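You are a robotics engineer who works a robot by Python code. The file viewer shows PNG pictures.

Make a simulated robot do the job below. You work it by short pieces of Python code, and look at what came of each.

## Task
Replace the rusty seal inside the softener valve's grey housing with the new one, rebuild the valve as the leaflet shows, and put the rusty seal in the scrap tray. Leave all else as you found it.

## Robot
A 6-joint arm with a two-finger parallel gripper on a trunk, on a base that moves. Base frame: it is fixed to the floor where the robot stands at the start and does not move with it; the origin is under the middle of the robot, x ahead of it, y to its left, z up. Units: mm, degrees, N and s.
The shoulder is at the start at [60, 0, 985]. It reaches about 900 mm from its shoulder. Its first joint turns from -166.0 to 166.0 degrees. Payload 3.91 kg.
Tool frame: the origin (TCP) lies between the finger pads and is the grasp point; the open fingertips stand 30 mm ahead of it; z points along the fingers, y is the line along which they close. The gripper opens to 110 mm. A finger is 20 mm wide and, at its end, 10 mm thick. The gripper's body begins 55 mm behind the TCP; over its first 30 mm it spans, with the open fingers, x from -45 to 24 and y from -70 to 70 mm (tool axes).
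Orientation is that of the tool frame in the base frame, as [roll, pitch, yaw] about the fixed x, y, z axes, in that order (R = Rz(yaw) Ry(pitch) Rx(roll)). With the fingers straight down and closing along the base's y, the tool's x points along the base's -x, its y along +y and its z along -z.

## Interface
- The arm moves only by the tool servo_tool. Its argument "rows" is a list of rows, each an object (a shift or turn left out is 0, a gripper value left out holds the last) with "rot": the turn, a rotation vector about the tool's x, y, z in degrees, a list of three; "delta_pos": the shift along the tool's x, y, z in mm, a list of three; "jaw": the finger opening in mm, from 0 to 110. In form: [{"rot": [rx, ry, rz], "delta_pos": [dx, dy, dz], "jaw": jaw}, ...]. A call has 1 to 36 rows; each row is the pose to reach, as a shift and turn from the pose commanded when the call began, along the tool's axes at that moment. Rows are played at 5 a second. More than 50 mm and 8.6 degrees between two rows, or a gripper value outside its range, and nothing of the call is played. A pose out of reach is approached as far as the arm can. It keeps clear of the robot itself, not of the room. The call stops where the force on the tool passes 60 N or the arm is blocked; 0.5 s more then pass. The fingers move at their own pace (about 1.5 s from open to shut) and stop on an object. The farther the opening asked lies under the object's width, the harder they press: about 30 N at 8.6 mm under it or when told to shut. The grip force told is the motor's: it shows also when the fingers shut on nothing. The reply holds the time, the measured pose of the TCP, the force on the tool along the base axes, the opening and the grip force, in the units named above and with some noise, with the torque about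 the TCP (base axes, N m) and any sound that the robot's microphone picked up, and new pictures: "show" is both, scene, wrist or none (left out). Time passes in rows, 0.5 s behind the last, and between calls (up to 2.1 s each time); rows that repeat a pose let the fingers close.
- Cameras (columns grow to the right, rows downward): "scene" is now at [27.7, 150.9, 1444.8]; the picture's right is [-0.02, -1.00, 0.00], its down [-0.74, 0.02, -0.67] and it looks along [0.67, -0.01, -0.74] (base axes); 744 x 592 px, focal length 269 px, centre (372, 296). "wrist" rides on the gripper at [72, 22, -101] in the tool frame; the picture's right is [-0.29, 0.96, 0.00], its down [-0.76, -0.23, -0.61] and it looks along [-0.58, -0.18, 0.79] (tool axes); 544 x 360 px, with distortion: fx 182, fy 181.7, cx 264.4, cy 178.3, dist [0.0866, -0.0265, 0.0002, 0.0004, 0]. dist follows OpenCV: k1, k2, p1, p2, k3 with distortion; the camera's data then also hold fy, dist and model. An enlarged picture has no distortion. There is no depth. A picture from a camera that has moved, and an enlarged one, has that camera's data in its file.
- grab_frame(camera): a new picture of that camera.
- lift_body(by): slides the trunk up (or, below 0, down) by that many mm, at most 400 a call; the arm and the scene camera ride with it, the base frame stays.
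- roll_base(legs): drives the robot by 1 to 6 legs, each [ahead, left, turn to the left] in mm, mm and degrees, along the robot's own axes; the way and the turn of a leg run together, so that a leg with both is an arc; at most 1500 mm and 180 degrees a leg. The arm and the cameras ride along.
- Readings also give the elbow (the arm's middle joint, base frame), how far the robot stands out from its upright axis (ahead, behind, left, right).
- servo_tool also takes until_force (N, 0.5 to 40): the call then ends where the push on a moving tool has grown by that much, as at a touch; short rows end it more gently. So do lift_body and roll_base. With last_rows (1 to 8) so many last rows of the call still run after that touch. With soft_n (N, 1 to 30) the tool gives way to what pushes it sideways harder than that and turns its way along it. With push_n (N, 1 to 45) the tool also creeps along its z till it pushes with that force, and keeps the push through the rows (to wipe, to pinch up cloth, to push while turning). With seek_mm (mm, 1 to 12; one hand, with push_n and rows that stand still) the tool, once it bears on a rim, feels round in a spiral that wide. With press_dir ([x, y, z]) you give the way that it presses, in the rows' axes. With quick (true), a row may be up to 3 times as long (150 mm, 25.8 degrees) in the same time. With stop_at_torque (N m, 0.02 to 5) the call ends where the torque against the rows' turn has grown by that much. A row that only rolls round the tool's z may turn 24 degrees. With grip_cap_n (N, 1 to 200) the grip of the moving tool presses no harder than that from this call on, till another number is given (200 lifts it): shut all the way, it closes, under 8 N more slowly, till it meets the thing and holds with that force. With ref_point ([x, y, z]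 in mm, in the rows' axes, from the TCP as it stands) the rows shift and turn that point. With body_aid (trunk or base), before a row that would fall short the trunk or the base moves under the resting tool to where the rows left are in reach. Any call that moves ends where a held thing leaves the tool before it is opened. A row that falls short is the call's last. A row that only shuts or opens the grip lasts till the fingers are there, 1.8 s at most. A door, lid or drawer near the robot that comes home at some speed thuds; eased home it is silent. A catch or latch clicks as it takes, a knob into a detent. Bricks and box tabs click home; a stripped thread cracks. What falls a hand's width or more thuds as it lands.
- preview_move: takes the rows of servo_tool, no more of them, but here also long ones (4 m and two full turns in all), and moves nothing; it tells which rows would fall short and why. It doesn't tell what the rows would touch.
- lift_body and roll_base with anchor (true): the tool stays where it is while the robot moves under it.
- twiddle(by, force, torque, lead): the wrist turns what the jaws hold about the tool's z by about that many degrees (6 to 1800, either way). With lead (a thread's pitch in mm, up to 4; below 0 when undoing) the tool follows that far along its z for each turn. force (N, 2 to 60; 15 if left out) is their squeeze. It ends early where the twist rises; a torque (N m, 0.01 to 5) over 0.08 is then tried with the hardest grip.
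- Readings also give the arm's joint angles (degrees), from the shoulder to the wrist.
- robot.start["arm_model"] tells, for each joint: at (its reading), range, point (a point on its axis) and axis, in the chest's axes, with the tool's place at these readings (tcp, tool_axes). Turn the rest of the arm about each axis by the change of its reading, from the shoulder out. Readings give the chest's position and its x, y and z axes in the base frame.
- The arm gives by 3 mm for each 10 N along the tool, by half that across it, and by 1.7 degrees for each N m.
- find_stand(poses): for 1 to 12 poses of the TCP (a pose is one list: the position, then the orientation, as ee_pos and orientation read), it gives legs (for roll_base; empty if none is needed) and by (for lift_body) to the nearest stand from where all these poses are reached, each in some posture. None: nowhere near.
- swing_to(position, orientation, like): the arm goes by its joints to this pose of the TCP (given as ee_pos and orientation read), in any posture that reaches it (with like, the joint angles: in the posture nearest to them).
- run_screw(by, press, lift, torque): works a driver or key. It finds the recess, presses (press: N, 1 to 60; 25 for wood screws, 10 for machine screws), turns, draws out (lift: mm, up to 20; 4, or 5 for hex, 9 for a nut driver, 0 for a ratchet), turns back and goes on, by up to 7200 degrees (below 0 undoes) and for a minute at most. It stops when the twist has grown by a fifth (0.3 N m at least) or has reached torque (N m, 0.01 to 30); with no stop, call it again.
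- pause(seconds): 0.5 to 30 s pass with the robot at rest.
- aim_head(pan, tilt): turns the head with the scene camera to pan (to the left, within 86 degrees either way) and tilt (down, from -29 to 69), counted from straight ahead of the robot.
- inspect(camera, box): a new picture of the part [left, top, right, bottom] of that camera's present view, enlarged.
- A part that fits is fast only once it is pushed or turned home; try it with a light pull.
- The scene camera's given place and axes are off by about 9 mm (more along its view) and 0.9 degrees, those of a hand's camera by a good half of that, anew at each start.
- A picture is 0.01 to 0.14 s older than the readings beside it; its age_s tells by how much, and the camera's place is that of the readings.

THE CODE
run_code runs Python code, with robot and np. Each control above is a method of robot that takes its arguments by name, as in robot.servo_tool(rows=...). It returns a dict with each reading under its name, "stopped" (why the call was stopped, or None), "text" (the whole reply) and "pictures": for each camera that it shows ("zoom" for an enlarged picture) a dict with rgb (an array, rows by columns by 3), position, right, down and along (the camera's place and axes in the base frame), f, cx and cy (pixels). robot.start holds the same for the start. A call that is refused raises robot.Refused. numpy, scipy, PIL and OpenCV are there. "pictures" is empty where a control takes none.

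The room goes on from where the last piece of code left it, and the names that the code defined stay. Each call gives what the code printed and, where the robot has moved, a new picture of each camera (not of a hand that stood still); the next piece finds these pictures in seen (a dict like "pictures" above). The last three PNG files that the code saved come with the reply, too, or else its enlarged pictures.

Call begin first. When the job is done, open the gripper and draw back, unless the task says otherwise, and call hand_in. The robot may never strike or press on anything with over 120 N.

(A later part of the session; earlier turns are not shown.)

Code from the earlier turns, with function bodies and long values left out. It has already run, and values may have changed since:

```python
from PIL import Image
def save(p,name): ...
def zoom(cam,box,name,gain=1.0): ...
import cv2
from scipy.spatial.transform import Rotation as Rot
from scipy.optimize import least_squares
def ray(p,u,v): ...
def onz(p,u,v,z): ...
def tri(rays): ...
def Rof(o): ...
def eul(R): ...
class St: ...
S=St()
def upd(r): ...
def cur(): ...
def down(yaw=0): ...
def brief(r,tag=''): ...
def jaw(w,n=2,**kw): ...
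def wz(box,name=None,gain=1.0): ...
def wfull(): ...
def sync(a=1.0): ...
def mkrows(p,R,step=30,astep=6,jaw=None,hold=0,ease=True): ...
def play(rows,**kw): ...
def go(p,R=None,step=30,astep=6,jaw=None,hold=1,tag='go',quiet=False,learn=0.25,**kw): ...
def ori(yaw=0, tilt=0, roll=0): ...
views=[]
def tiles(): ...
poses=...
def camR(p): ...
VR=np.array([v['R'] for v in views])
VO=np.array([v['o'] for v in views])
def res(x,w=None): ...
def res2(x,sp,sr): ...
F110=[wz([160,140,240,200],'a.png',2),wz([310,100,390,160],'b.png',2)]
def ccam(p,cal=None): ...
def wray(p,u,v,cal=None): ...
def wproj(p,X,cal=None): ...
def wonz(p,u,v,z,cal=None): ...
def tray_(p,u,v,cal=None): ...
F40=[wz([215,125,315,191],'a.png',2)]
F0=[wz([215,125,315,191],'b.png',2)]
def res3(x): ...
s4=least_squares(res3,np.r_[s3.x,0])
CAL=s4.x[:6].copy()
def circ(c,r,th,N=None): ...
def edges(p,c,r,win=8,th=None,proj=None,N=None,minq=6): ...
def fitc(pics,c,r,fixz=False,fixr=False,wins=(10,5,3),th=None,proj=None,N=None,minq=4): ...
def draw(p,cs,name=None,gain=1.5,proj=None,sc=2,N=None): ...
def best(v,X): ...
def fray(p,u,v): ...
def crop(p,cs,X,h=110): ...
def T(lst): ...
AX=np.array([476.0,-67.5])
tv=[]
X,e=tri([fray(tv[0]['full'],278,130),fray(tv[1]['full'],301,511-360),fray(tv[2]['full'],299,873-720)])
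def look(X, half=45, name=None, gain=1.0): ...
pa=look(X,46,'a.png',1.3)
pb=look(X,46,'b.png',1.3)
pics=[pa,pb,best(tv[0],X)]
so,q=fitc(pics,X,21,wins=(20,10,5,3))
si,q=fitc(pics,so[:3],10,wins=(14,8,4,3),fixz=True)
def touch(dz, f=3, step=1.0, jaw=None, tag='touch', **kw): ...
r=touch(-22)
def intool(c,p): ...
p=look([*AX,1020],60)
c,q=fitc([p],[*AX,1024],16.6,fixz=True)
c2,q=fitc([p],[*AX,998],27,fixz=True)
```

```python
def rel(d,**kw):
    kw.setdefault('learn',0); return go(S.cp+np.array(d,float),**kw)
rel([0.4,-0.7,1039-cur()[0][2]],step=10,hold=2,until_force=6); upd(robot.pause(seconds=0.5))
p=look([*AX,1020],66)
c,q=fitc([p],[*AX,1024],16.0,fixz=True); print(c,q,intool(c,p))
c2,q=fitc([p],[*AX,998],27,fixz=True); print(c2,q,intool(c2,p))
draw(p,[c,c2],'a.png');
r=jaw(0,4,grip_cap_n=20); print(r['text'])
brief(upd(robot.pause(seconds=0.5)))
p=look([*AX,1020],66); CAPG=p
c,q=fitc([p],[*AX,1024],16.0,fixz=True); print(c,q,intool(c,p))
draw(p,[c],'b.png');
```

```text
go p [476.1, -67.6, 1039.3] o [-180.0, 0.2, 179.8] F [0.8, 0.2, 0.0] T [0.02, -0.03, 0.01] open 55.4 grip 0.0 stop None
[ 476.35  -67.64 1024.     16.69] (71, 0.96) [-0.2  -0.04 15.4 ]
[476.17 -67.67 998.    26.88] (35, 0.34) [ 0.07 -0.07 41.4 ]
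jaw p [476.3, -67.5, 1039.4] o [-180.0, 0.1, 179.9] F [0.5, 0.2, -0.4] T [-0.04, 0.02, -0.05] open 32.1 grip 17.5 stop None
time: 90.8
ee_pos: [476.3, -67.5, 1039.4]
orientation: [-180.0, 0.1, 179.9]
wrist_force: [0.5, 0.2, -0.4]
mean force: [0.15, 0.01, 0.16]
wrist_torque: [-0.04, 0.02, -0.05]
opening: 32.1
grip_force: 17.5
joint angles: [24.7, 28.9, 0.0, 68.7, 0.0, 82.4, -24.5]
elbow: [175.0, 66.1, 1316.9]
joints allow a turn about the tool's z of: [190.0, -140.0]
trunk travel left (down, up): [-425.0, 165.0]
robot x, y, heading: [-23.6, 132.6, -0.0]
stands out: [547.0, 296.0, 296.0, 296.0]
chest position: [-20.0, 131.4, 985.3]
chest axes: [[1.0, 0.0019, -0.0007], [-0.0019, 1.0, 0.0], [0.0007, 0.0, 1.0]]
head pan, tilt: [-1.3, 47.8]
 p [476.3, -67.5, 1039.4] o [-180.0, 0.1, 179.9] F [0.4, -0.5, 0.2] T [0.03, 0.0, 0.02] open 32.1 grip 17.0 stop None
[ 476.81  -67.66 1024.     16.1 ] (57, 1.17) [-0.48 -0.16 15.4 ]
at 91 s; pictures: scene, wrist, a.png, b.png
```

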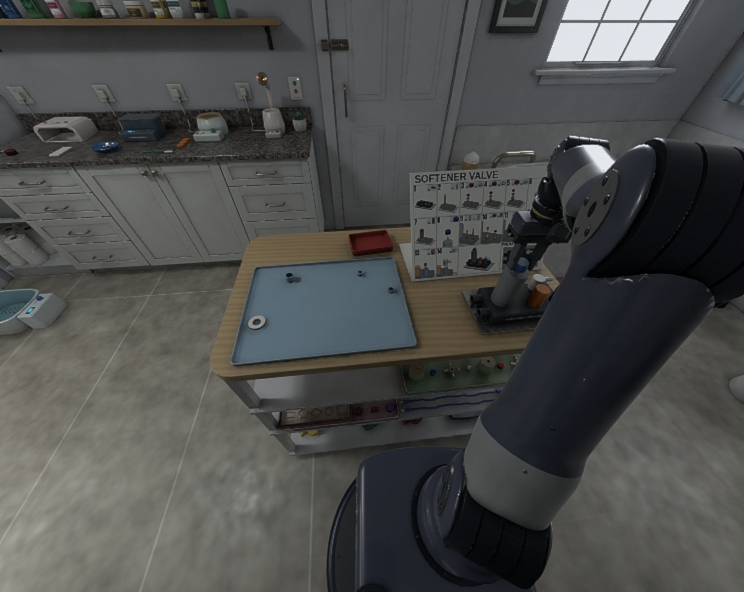

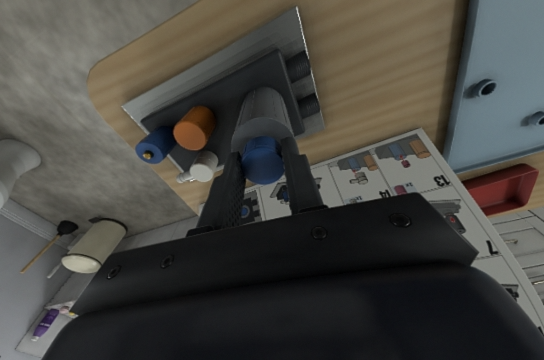

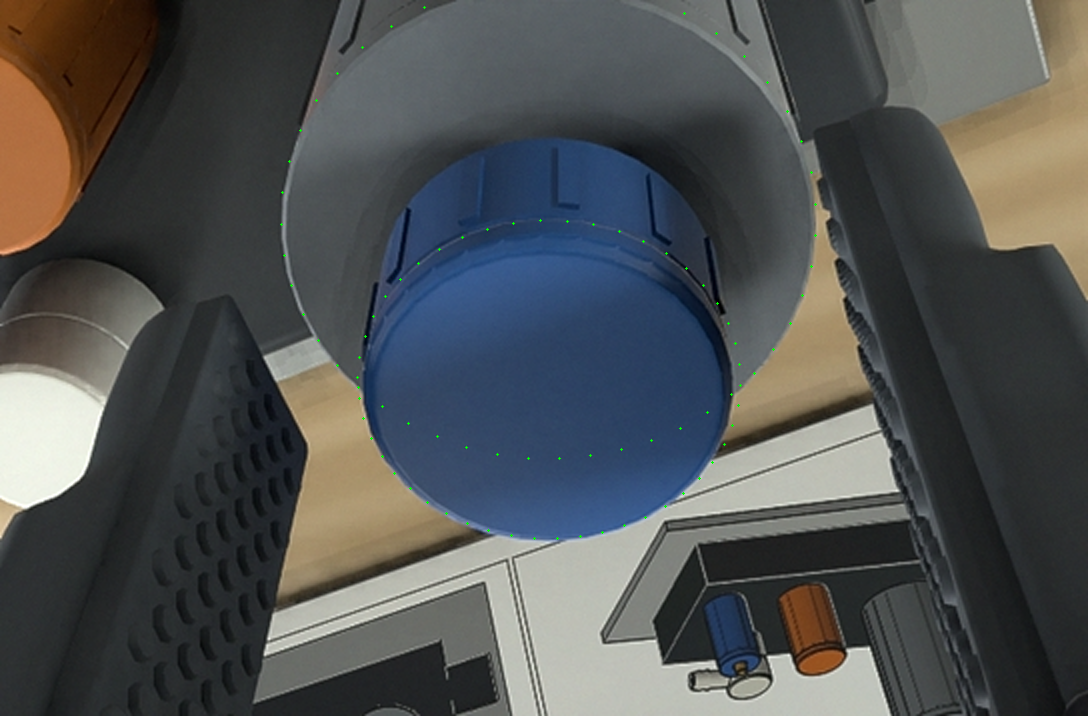

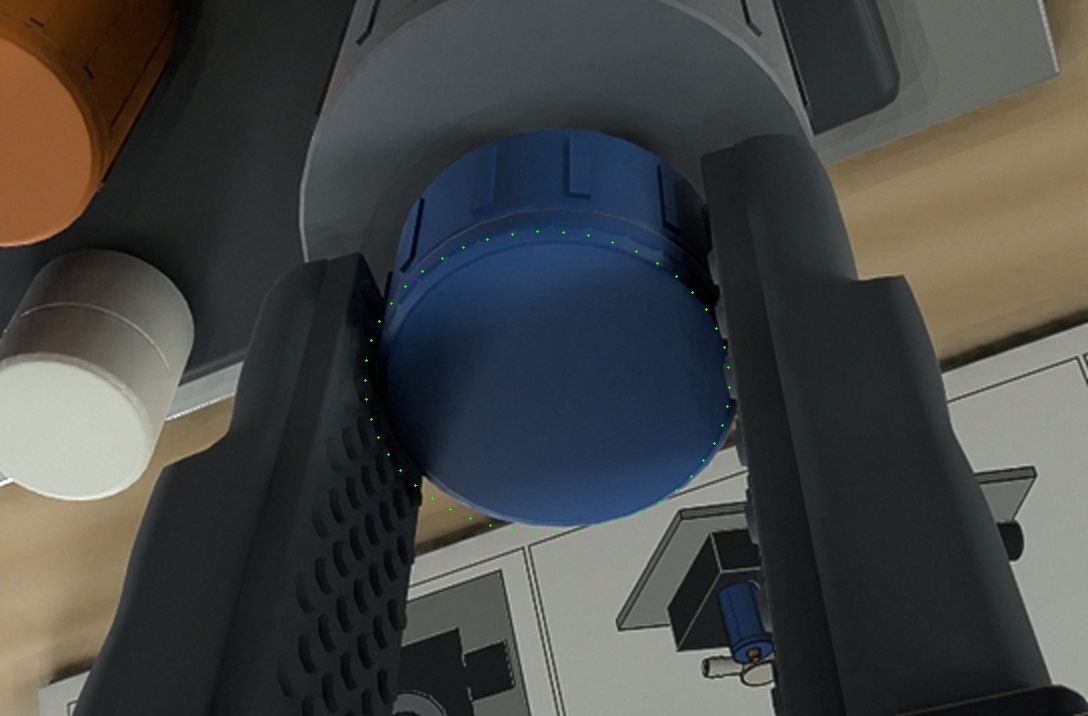

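```python
G={}  # grip poses on the valve
G['cap']=(cur()[0].copy(),S.cp.copy())
r=touch(10,f=8,step=1); print(r['text'].split('\n')[-1])
if not r['stopped']:
    r=touch(20,f=8,step=2)
p=look([*AX,1020],66,'a.png',1.5)
```

```text
touch p [476.0, -67.5, 1041.2] o [-180.0, 0.1, 179.9] F [-0.5, 0.6, -0.3] T [-0.01, 0.02, 0.0] open 32.1 grip 17.6 stop stopped in row 6: the force on the tool changed by as much as was asked; the commanded pose now lies on the row's line, as far along as the tool got heard: pop
stopped in row 6: the force on the tool changed by as much as was asked; the commanded pose now lies on the row's line, as far along as the tool got
at 93 s; pictures: scene, wrist, a.png
```

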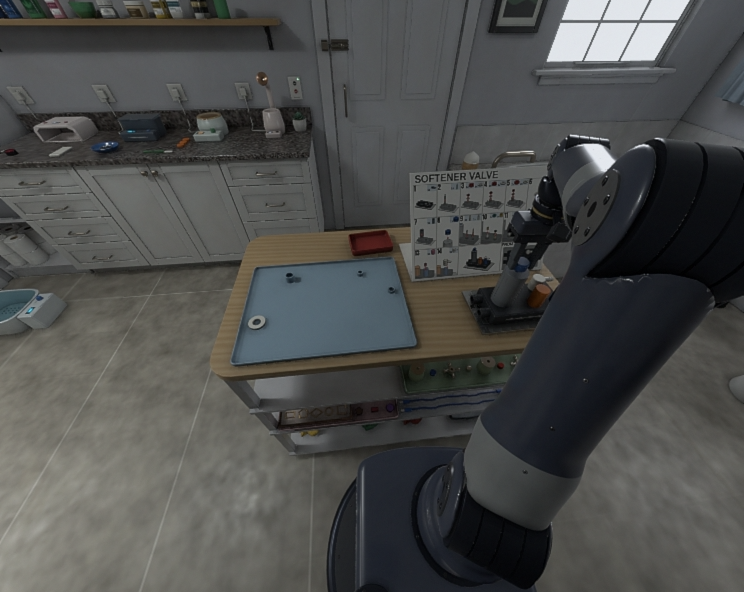

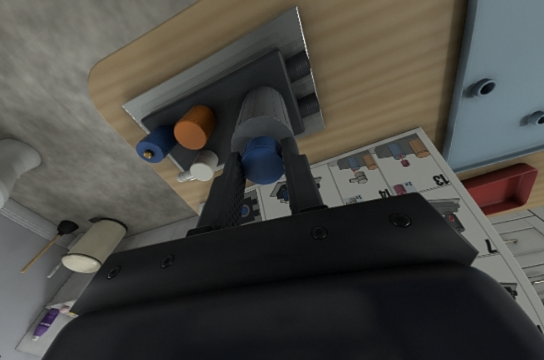

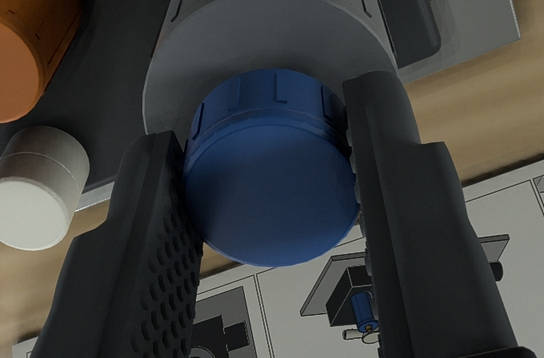

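```python
r=touch(20,f=8,step=2)
if not r['stopped']:
    r=touch(30,f=8,step=5)
    upd(robot.pause(seconds=0.5))
p=look([*AX,1020],66,'a.png',1.5); CAPUP=p
Zs=zoom('scene',[480,225,570,297],'b.png',1.5)
```

```text
touch p [474.9, -68.1, 1060.7] o [-180.0, 0.1, 179.9] F [-0.3, 0.2, -0.1] T [0.0, -0.02, -0.02] open 32.1 grip 16.9 stop None
touch p [475.4, -68.8, 1090.3] o [-180.0, 0.1, 179.9] F [0.2, 0.1, -1.1] T [0.01, -0.02, -0.02] open 32.1 grip 17.1 stop None
at 98 s; pictures: scene, wrist, a.png, b.png
```

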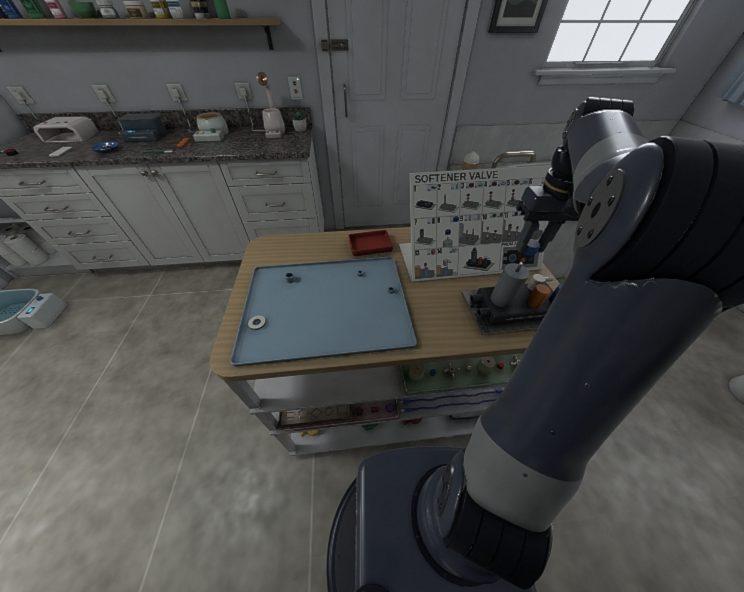

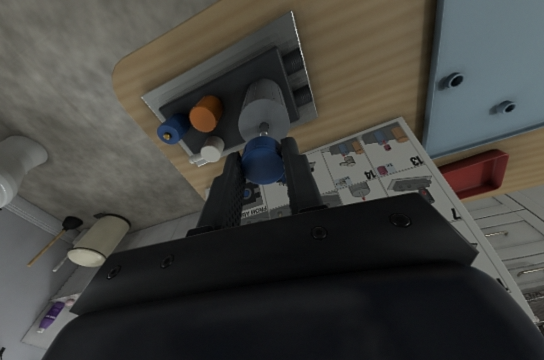

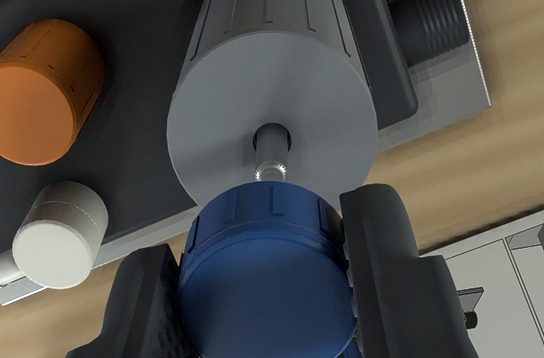

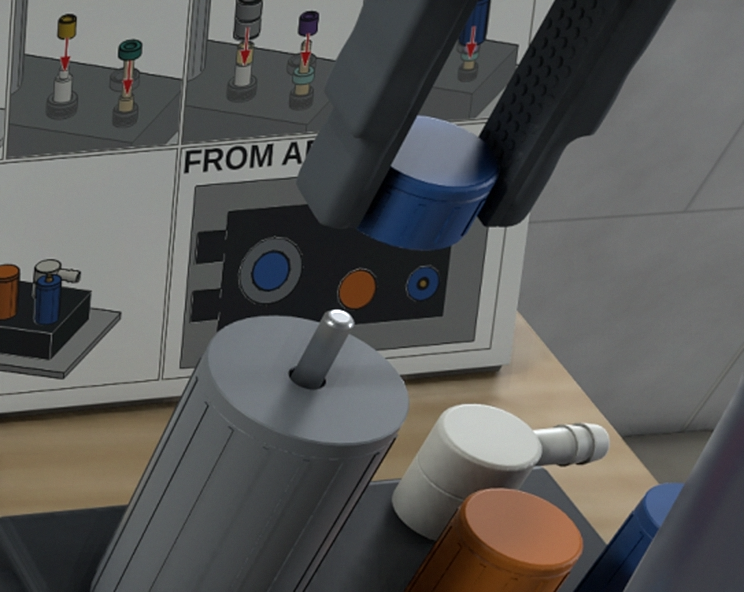

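```python
P={}
def setdown(name,xy,ztouch,open_to,zsafe=1090,up=70):
    go([S.cp[0],S.cp[1],max(zsafe,S.cp[2])],ori(0),quiet=True)
    go([xy[0],xy[1],S.cp[2]],ori(0),step=35,quiet=True)
    go([xy[0],xy[1],ztouch+8],ori(0),step=25,hold=2)
    r=touch(-14,f=3.5,step=1)
    if not r['stopped']: print('NO TOUCH'); return
    upd(robot.pause(seconds=0.5))
    P[name]=cur()[0].copy()
    jaw(open_to,3)
    rel([0,0,up],step=15)
setdown('cap',(560,400),887,54)
p=look([560,400,865],60,'a.png',1.3)
```

```text
go p [559.4, 397.8, 895.2] o [179.8, -0.1, 179.9] F [-1.0, -0.5, -0.9] T [0.02, 0.0, 0.01] open 32.1 grip 17.1 stop None
touch p [560.3, 398.0, 886.5] o [179.8, -0.1, 179.9] F [-0.1, -0.2, 0.3] T [0.0, 0.0, 0.0] open 32.1 grip 17.5 stop stopped in row 12: the force on the tool changed by as much as was asked; the commanded pose now lies on the row's line, as far along as the tool got
jaw p [560.2, 397.9, 886.4] o [179.8, -0.1, 179.9] F [-0.4, -0.9, 0.3] T [-0.01, 0.0, 0.0] open 54.2 grip 0.0 stop None
go p [559.1, 401.4, 957.2] o [179.8, -0.1, 179.9] F [-0.5, 0.1, 0.1] T [-0.02, 0.0, 0.01] open 54.2 grip 0.1 stop None
at 111 s; pictures: scene, wrist, a.png
```

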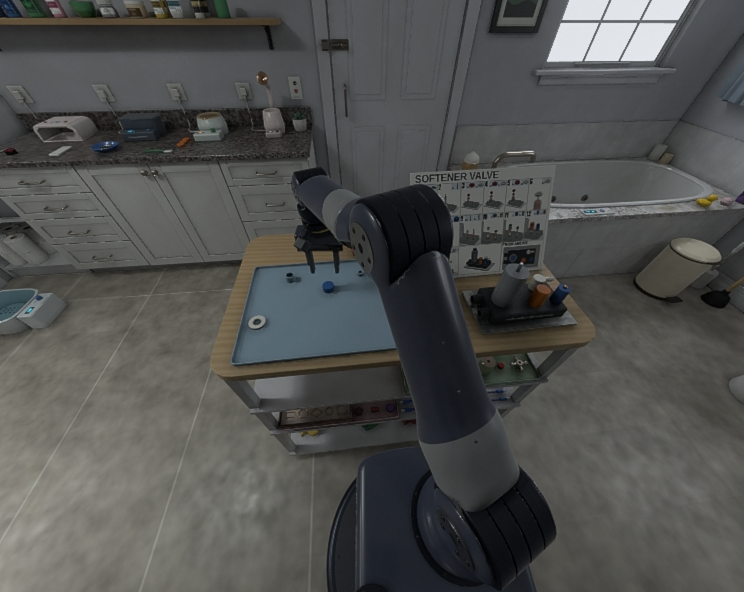

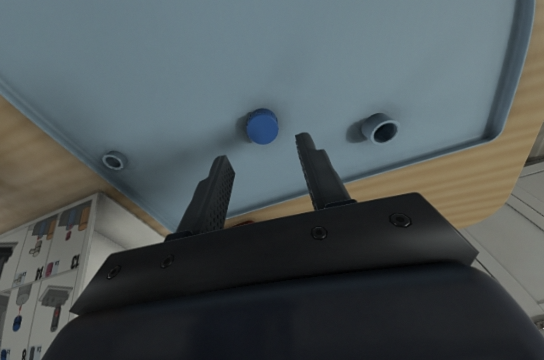

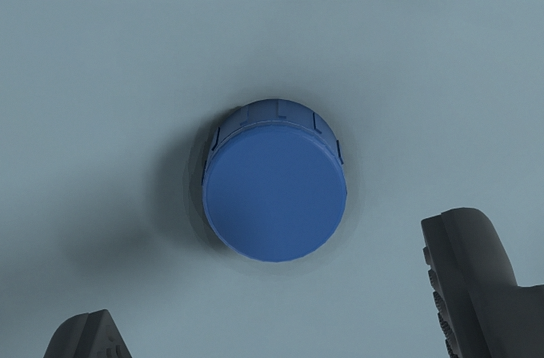

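```python
S.cp[1]+=2
def play(rows,**kw):
    r=upd(robot.servo_tool(rows=rows,**kw))
    last=rows[-1]; d=S.cR@np.array(last.get('delta_pos',[0,0,0]),float); rv=np.array(last.get('rot',[0,0,0]),float)
    if any(k in kw for k in('push_n','soft_n','seek_mm')): sync()
    elif r['stopped']:
        if np.linalg.norm(d)>0.01 and np.linalg.norm(rv)<1 and "row's line" in r['stopped']:
            u=d/np.linalg.norm(d); S.cp=S.cp+u*((cur()[0]-S.cp)@u)
        else: sync()
    else:
        S.cp=S.cp+d
        S.cR=S.cR@Rot.from_rotvec(rv,degrees=True).as_matrix()
        if np.linalg.norm(cur()[0]-S.cp)>6: print('!! off',cur()[0]-S.cp)
    return r
def brief(r,tag=''):
    st=r['stopped']; st=None if not st else (st[:18]+'(force)' if 'as much as was asked' in st else st)
    print(tag,'p',r['ee_pos'],'err',np.round(np.array(r['ee_pos'])-S.cp,1),'o',r['orientation'],'F',r.get('mean force',r['wrist_force']),'open',r['opening'],'grip',r['grip_force'],'stop',st,*[l for l in r['text'].split('\n') if any(k in l.lower() for k in('sound','heard','microph','short','felt','sank')) and l!=r['stopped']])
def still(t=0.5): return upd(robot.pause(seconds=t))
go([540,380,1090],ori(0),step=30,jaw=76)
go([476,-67.5,1090],ori(0),step=35)
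go([476,-67.5,1040],hold=2); still()
p=look([*AX,998],66)
c2,q=fitc([p],[*AX,998],27,fixz=True); print(c2,q,intool(c2,p))
draw(p,[c2],'a.png');
```

```text
go p [539.3, 378.5, 1091.4] err [-0.5 -1.1  1.1] o [179.9, -0.1, 179.9] F [0.5, -0.3, 0.5] open 75.8 grip 0.1 stop None
go p [477.1, -66.2, 1090.7] err [0.8 1.  0.5] o [-179.9, 0.2, 179.9] F [1.0, -0.9, 0.2] open 75.8 grip 0.1 stop None
go p [476.6, -68.1, 1040.0] err [ 0.5 -0.4  0. ] o [-179.9, 0.2, 179.9] F [-0.13, 0.12, -0.58] open 75.8 grip 0.1 stop None
[474.77 -66.56 998.    26.66] (80, 0.34) [ 1.78  1.61 42.19]
at 119 s; pictures: scene, wrist, a.png
```

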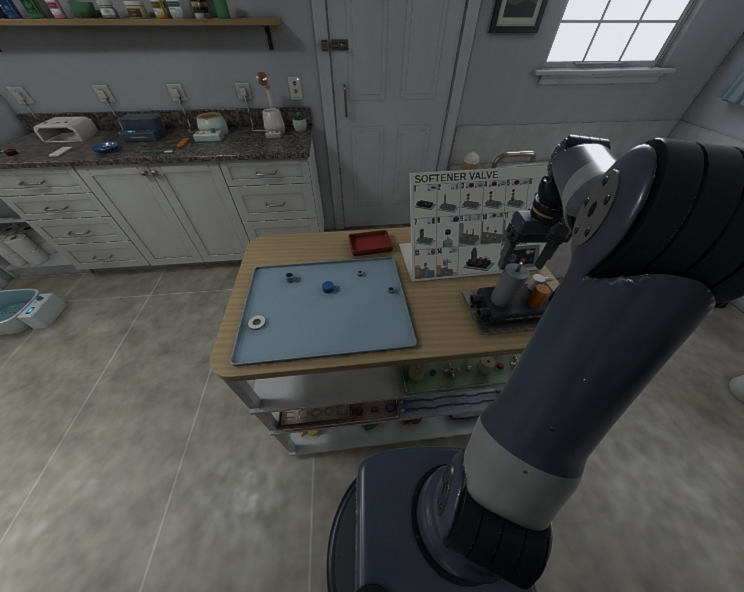

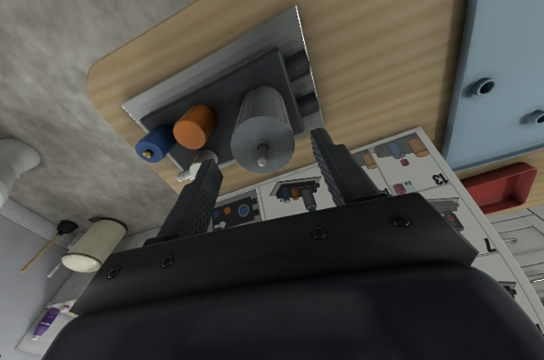

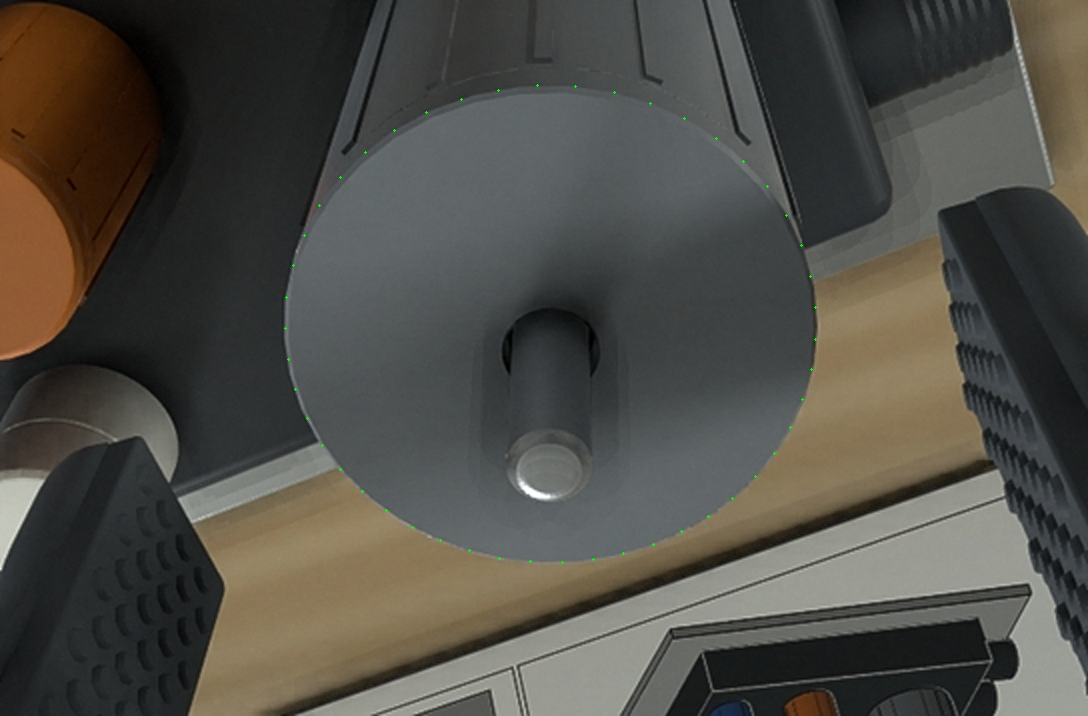

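```python
rel([-1.2,1.0,995-cur()[0][2]],step=10,hold=2,until_force=6); still()
p=look([*AX,998],80)
c2,q=fitc([p],[*AX,998],26.7,fixz=True); print(c2,q,intool(c2,p))
c3,q=fitc([p],[*AX,998],26.7,fixr=True); print(c3,q,intool(c3,p))
draw(p,[c2],'a.png');
```

```text
go p [476.1, -66.1, 994.9] err [1.2 0.6 0.1] o [-179.9, 0.3, 179.9] F [-0.4, 0.06, -0.13] open 75.8 grip 0.1 stop None
[475.56 -67.05 998.    26.64] (85, 0.24) [ 0.53 -0.95 -3.  ]
[475.73 -67.1  997.78  26.7 ] (85, 0.24) [ 0.36 -1.01 -2.78]
at 122 s; pictures: scene, wrist, a.png
```

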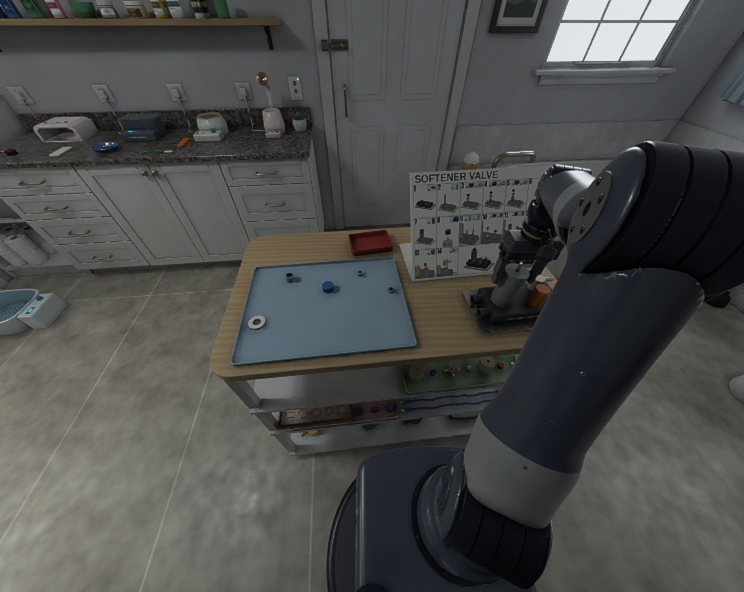

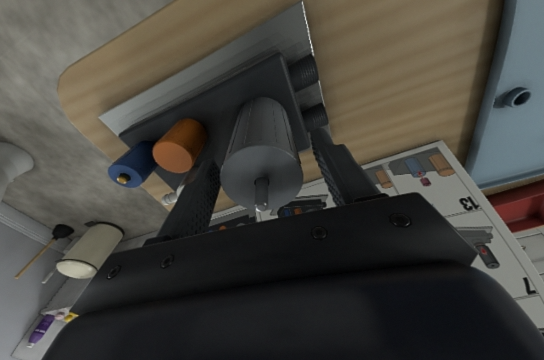

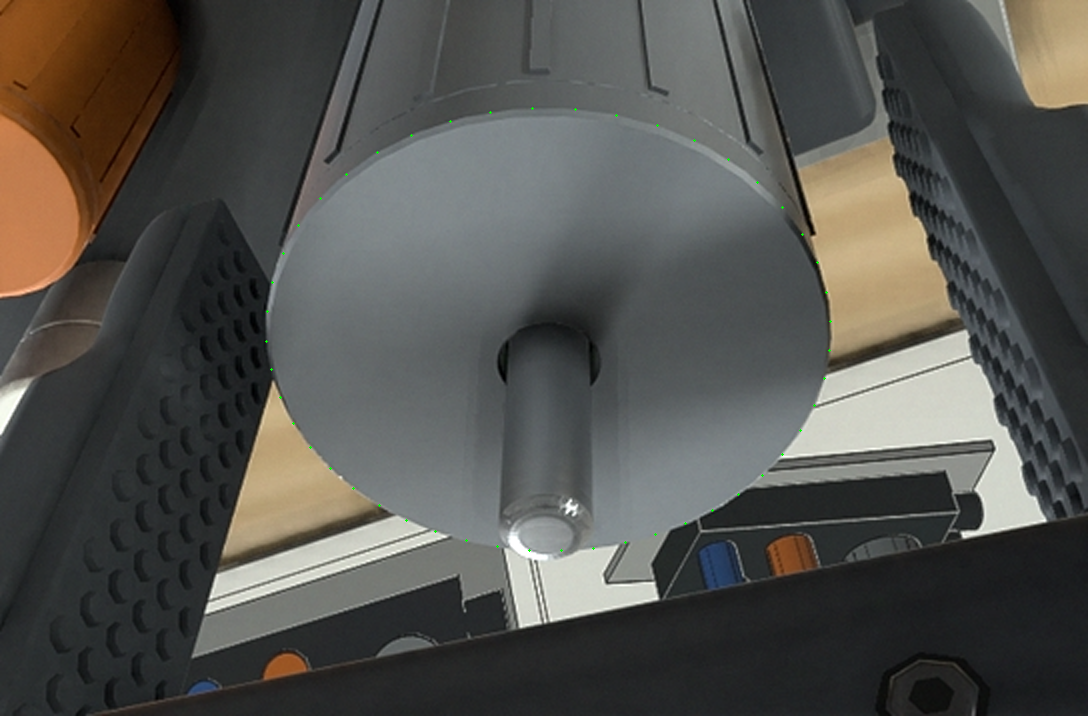

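```python
r=jaw(0,4,grip_cap_n=28); brief(still())
p=look([*AX,998],80); HG=p
c2,q=fitc([p],[*AX,998],26.7,fixz=True); print(c2,q,intool(c2,p))
draw(p,[c2],'a.png');
G['housing']=(cur()[0].copy(),S.cp.copy(),cur()[1].copy())
r=touch(10,f=12,step=1)
```

```text
jaw p [476.0, -68.1, 995.7] err [ 1.1 -1.4  0.9] o [-179.9, 0.2, 179.9] F [0.43, -1.92, 0.35] open 54.4 grip 29.6 stop None
 p [476.0, -68.1, 995.7] err [ 1.1 -1.4  0.9] o [-179.9, 0.2, 179.9] F [1.03, -3.49, 1.14] open 54.4 grip 30.3 stop None
[474.29 -66.01 998.    26.41] (76, 0.3) [ 1.7   2.09 -2.31]
touch p [476.0, -68.1, 995.7] err [ 1.1 -1.4  0. ] o [-179.9, 0.2, 179.9] F [0.8, -3.0, 0.1] open 54.4 grip 30.0 stop stopped in row 7: (force)
at 125 s; pictures: scene, wrist, a.png
```

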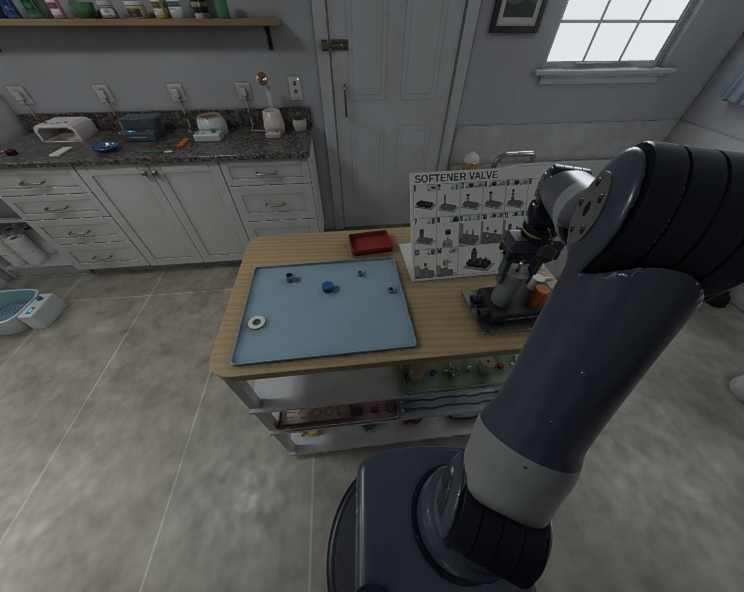

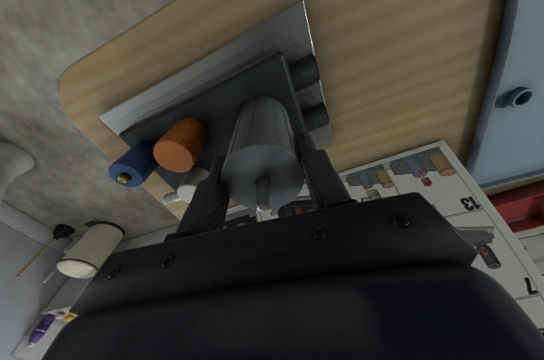

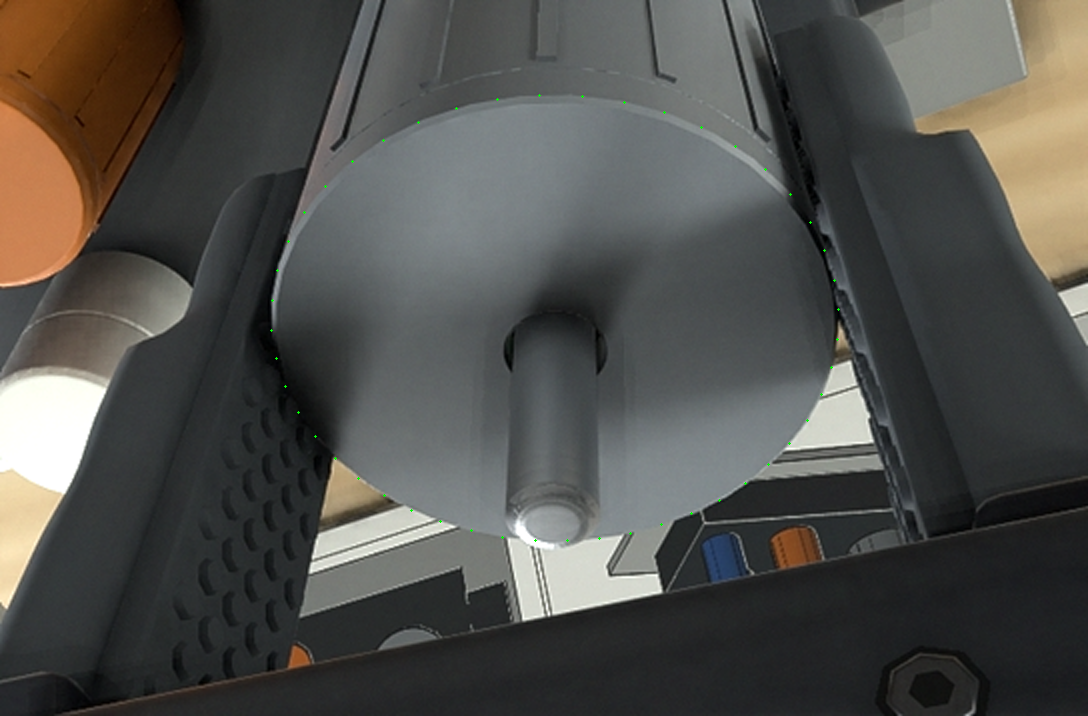

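```python
def cit(p):
    R=camR(p); return p['tR'].T@(np.array(p['position'])-p['tp']), Rot.from_matrix(p['tR'].T@R).as_euler('xyz',degrees=True)
for p in [v['tiles'][0] for v in views]+[views[0]['tiles'][3],views[0]['full'],F110[0],F40[0],F0[0],pa,pb,CAPG,CAPUP,HG]:
    print(*cit(p))
for i in range(3):
    still(); print(*cit(wfull()),S.r['ee_pos'])
```

```text
[  72.18   21.08 -101.24] [-37.43  -0.17 106.78]
[  70.5    21.04 -100.86] [-37.38  -0.01 106.94]
[  71.03   20.35 -102.73] [-37.39  -0.01 106.95]
[  72.98   22.99 -102.19] [-37.42  -0.12 106.98]
[  72.69   20.86 -100.54] [-37.56  -0.08 106.81]
[  72.44   22.01 -100.86] [-37.39   0.13 106.87]
[ 71.33  21.01 -99.01] [-37.28   0.1  106.79]
[  70.74   20.96 -100.08] [-37.39   0.06 106.79]
[  72.18   21.08 -101.24] [-37.43  -0.17 106.78]
[  72.18   21.08 -101.24] [-37.43  -0.17 106.78]
[  71.32   20.88 -100.39] [-37.39   0.06 106.8 ]
[  71.4    20.88 -100.36] [-37.4    0.07 106.79]
[  71.4    20.88 -100.36] [-37.37   0.05 106.79]
[  70.87   19.34 -100.62] [-37.53   0.01 106.8 ]
[  73.16   22.12 -102.01] [-37.51   0.01 106.91]
[ 71.57  22.27 -99.73] [-37.4   -0.02 106.82]
[  71.76   21.47 -100.43] [-37.25   0.02 106.85]
[ 72.09  22.8  -99.49] [-37.45   0.12 106.86]
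[ 71.99  22.8  -99.49] [-37.44   0.13 106.87] [476.0, -68.1, 995.7]
[ 71.99  22.8  -99.49] [-37.44   0.13 106.87] [476.0, -68.1, 995.7]
[ 71.99  22.8  -99.49] [-37.44   0.13 106.87] [476.0, -68.1, 995.7]
at 127 s; pictures: scene, wrist
```

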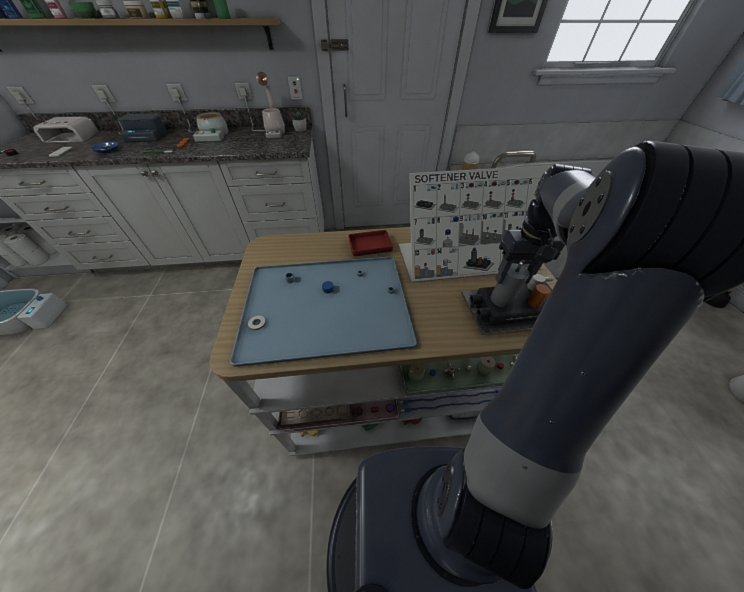

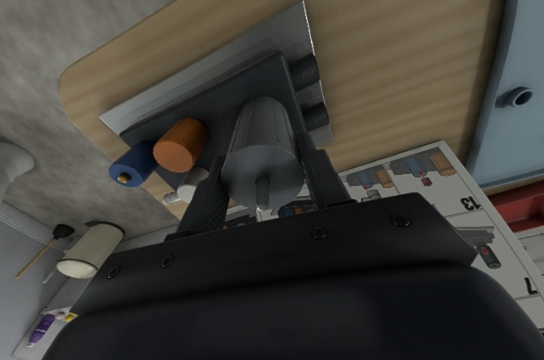

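```python
e=s4.x[6:-1].reshape(-1,6)
Otrue=VO+VR@CAL[3:6]+e[:,3:]; Rtrue=Rot.from_rotvec(e[:,:3],degrees=True).as_matrix()@VR@Rot.from_rotvec(CAL[:3],degrees=True).as_matrix()
TP=np.array([v['tiles'][0]['tp'] for v in views]);TR=np.array([v['tiles'][0]['tR'] for v in views])
tg=np.array([p for p,R in poses],float); tR=np.array([R for p,R in poses])
off=np.zeros(3); CP=[]
for k in range(8): CP.append(tg[k]+off); off=off-0.25*(TP[k]-tg[k])
CP=np.array(CP)
def hyp(Pp,Rr):
    def f(x):
        return (((Pp+Rr@x[:3])-Otrue)*1+x[3:6]+x[6]*(Otrue-Otrue.mean(0))+np.cross(x[7:10],Otrue-Otrue.mean(0))).ravel()
    s=least_squares(lambda x:np.r_[f(x),x[7:10]*300,x[3:6]*0.3],np.zeros(10)); return s.x,f(s.x).reshape(-1,3).std(0)
print('TCP reading',*hyp(TP,TR)); print('commanded',*hyp(CP,tR)); print('cam reading',*hyp(VO,VR))
print(TP-CP)
```

```text
TCP reading [ 70.85  22.16 -96.36   0.28   0.82  -1.6   -0.    -0.     0.    -0.  ] [0.48 0.51 0.56]
commanded [ 70.88  22.85 -96.02  -0.34  -0.38  -0.87  -0.01  -0.     0.    -0.  ] [0.36 0.27 0.51]
cam reading [ 1.3  -4.19  5.56  0.5   0.45  0.84 -0.   -0.   -0.    0.  ] [0.28 0.34 0.93]
[[-0.4   0.7  -0.1 ]
 [-0.8  -0.73 -0.12]
 [ 0.03 -0.35 -0.45]
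 [ 0.1  -1.22  0.35]
 [-0.32 -1.    0.38]
 [-0.67 -0.85  0.78]
 [-0.9  -0.32  0.75]
 [-1.45 -1.35  1.78]]
at 127 s; pictures: none, as the robot has not moved
```

```python
_o,_R=ccam(F110[0]); OT=F110[0]['tR'].T@(_o-F110[0]['tp']); RT=F110[0]['tR'].T@_R
print(OT,Rot.from_matrix(RT).as_euler('xyz',degrees=True))
def ccam(p,cal=None):
    if 'cp' in p: return p['cp']+p['cR']@OT, p['cR']@RT
    return p['tp']+p['tR']@OT, p['tR']@RT
def tproj(p,X):
    c=(np.array(X,float)-OT)@RT
    return np.stack([c[...,0]/c[...,2]*p['f']+p['cx'],c[...,1]/c[...,2]*p['f']+p['cy']],-1)
def tonz(p,u,v,z):
    d=RT@np.array([(u-p['cx'])/p['f'],(v-p['cy'])/p['f'],1]); return OT+d*(z-OT[2])/d[2]
_wz=wz;_wf=wfull
def wz(box,name=None,gain=1.0):
    p=_wz(box,name,gain); p['cp'],p['cR']=S.cp.copy(),S.cR.copy(); return p
def wfull():
    p=_wf(); p['cp'],p['cR']=S.cp.copy(),S.cR.copy(); return p
def intool(c,p): return p['cR'].T@(np.array(c[:3])-p['cp'])
def tlook(Xt,half=45,name=None,gain=1.0): return look(S.cp+S.cR@np.array(Xt,float),half,name,gain)
_go=go
def go(*a,**k):
    k.setdefault('learn',0); return _go(*a,**k)
print('before grip',fitc([p for p in [CAPG]],[0,0,41.4],26.7,proj=tproj,fixr=True))
print(fitc([HG],[0,0,-3],26.7,proj=tproj,fixr=True),fitc([HG],[0,0,-3],26.7,proj=tproj,fixz=True))
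print('cap',fitc([CAPG],[0.5,0.5,15.4],16,proj=tproj,fixz=True,th=np.r_[np.linspace(2.4,3.9,30),np.linspace(-.8,.8,30)]))
p=tlook([0,0,-3],80); HG2=p; c=fitc([p],[0,0,-3],26.7,proj=tproj,fixz=True);print(c)
draw(p,[c[0]],'a.png',proj=tproj);
```

```text
[ 70.16  22.61 -94.18] [-37.62   0.14 107.27]
before grip (array([ 0.27,  0.41, 39.96, 26.7 ]), (24, 0.4))
(array([ 0.17, -0.11, -1.97, 26.7 ]), (76, 0.34)) (array([ 0.95,  0.15, -3.  , 26.4 ]), (76, 0.34))
cap (array([-0.94, -0.33, 15.4 , 16.  ]), (52, 0.28))
(array([ 0.96,  0.16, -3.  , 26.39]), (75, 0.31))
at 127 s; pictures: a.png
```

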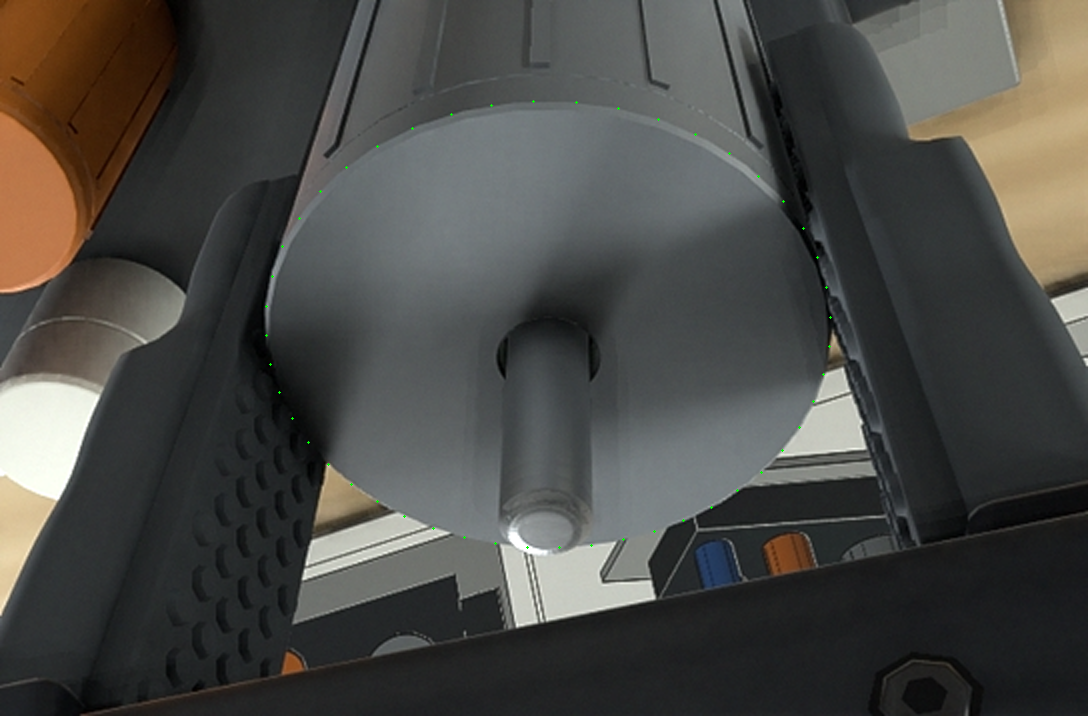

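```python
rel([0.1,-0.5,0],hold=2)
G['housing']=(cur()[0].copy(),S.cp.copy(),cur()[1].copy())
r=touch(12,f=20,step=1); print(r['text'])
```

```text
go p [476.0, -68.1, 995.7] err [ 0.9 -0.9  0. ] o [-179.9, 0.2, 179.9] F [1.27, -2.48, 0.55] open 54.4 grip 30.0 stop None
touch p [476.0, -68.2, 995.7] err [ 0.9 -1.   0. ] o [-179.9, 0.2, 179.9] F [-1.1, 0.4, -0.1] open 54.4 grip 30.1 stop stopped in row 8: (force)
time: 129.7
ee_pos: [476.0, -68.2, 995.7]
orientation: [-179.9, 0.2, 179.9]
wrist_force: [-1.1, 0.4, -0.1]
wrist_torque: [0.03, 0.0, -0.01]
opening: 54.4
grip_force: 30.1
joint angles: [24.7, 30.7, 0.0, 73.8, 0.1, 75.3, -24.5]
elbow: [185.3, 63.7, 1313.6]
joints allow a turn about the tool's z of: [190.0, -140.0]
trunk travel left (down, up): [-425.0, 165.0]
robot x, y, heading: [-23.6, 132.6, -0.0]
stands out: [547.0, 296.0, 296.0, 296.0]
chest position: [-19.4, 130.3, 984.8]
chest axes: [[1.0, 0.0019, -0.0008], [-0.0019, 1.0, 0.0], [0.0008, 0.0, 1.0]]
head pan, tilt: [-1.3, 47.8]
stopped in row 8: the force on the tool changed by as much as was asked; the commanded pose now lies on the row's line, as far along as the tool got
at 130 s; pictures: scene, wrist
```

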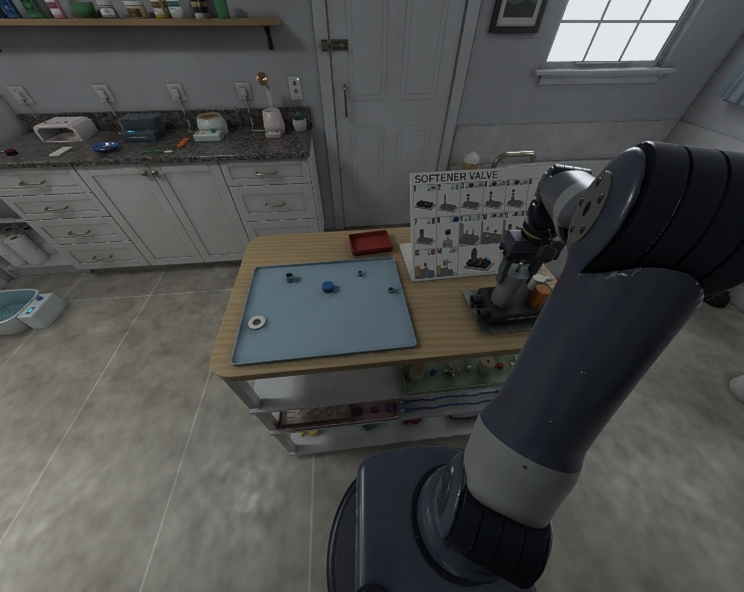

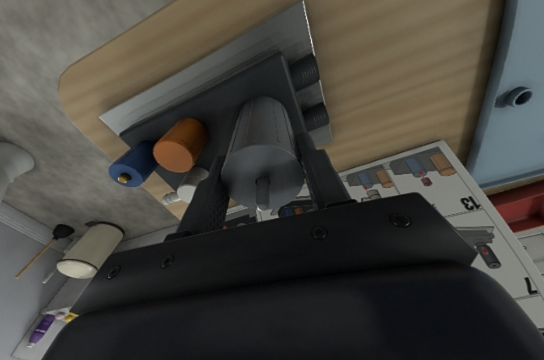

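```python
zoom('scene',[408,214,458,254],'a.png',1.8)
zoom('scene',[410,182,460,222],'b.png',1.8)
t=views[2]['tiles']
Image.fromarray(np.clip(np.vstack([np.hstack([t[2]['rgb'],t[4]['rgb']]),np.hstack([t[3]['rgb'],t[5]['rgb']])])*1.6,0,255).astype(np.uint8)).save('c.png')
```

```text
at 130 s; pictures: a.png, b.png, c.png
```

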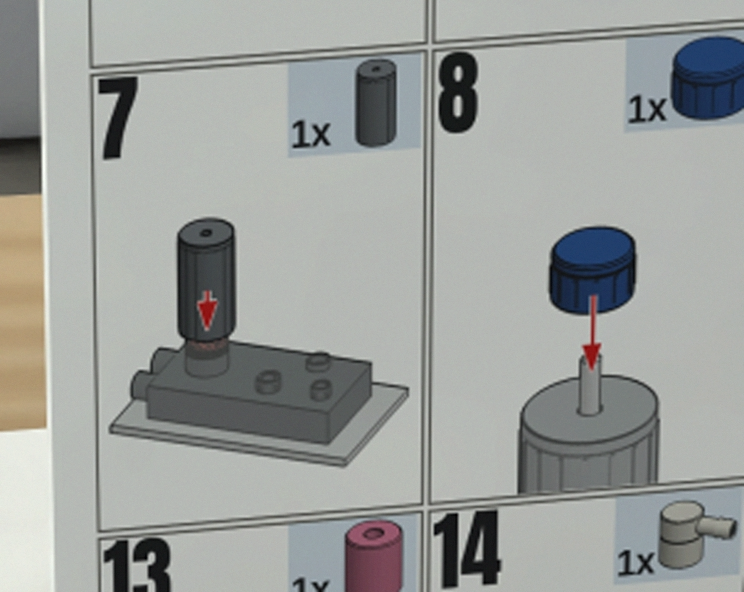

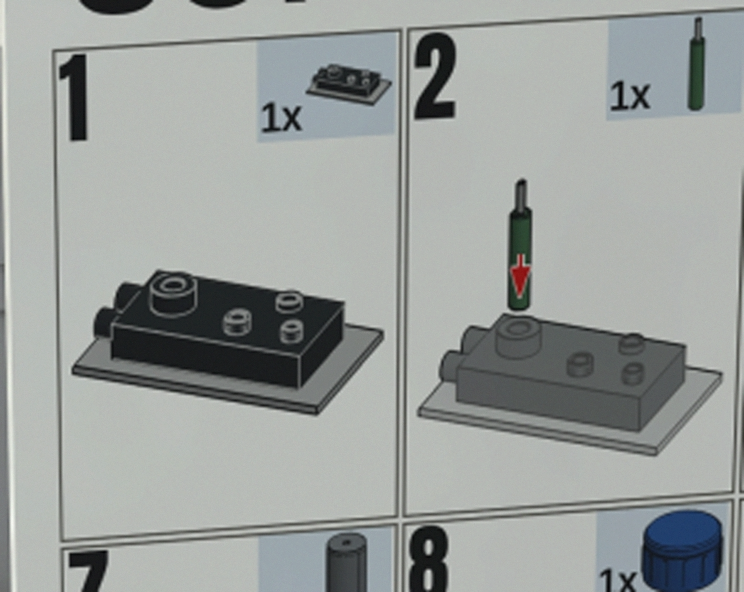

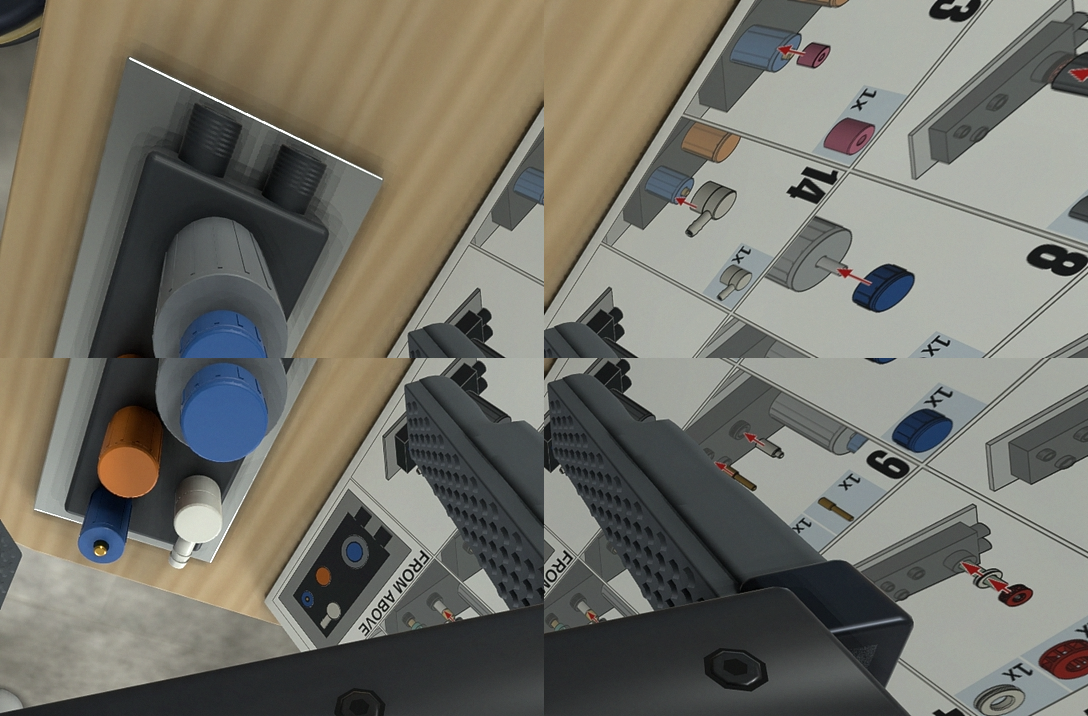

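```python
r=touch(14,f=30,step=1,grip_cap_n=200); print(r['text'])
p=tlook([0,0,-3],80); c=fitc([p],[0,0,-3],26.4,proj=tproj,fixr=True);print(c)
draw(p,[c[0]],'a.png',proj=tproj);
```

```text
!! off [ 0.85 -2.25 -9.1 ]
touch p [475.9, -69.4, 1000.6] err [ 0.8 -2.2 -9.1] o [179.5, -0.1, 179.4] F [-0.6, -3.5, -27.9] open 54.3 grip 29.7 stop None
time: 132.9
ee_pos: [475.9, -69.4, 1000.6]
orientation: [179.5, -0.1, 179.4]
wrist_force: [-0.6, -3.5, -27.9]
wrist_torque: [0.25, 0.13, -0.21]
opening: 54.3
grip_force: 29.7
joint angles: [24.9, 30.5, 0.0, 73.1, 0.5, 76.7, -24.3]
elbow: [184.7, 66.0, 1313.6]
joints allow a turn about the tool's z of: [190.0, -140.0]
trunk travel left (down, up): [-425.0, 165.0]
robot x, y, heading: [-23.6, 132.6, -0.0]
stands out: [547.0, 296.0, 296.0, 296.0]
chest position: [-18.2, 129.6, 984.6]
chest axes: [[1.0, 0.0018, -0.002], [-0.0018, 1.0, 0.0009], [0.002, -0.0009, 1.0]]
head pan, tilt: [-1.3, 47.8]
(array([ 1.14,  0.17, -0.85, 26.4 ]), (66, 0.31))
at 133 s; pictures: scene, wrist, a.png
```

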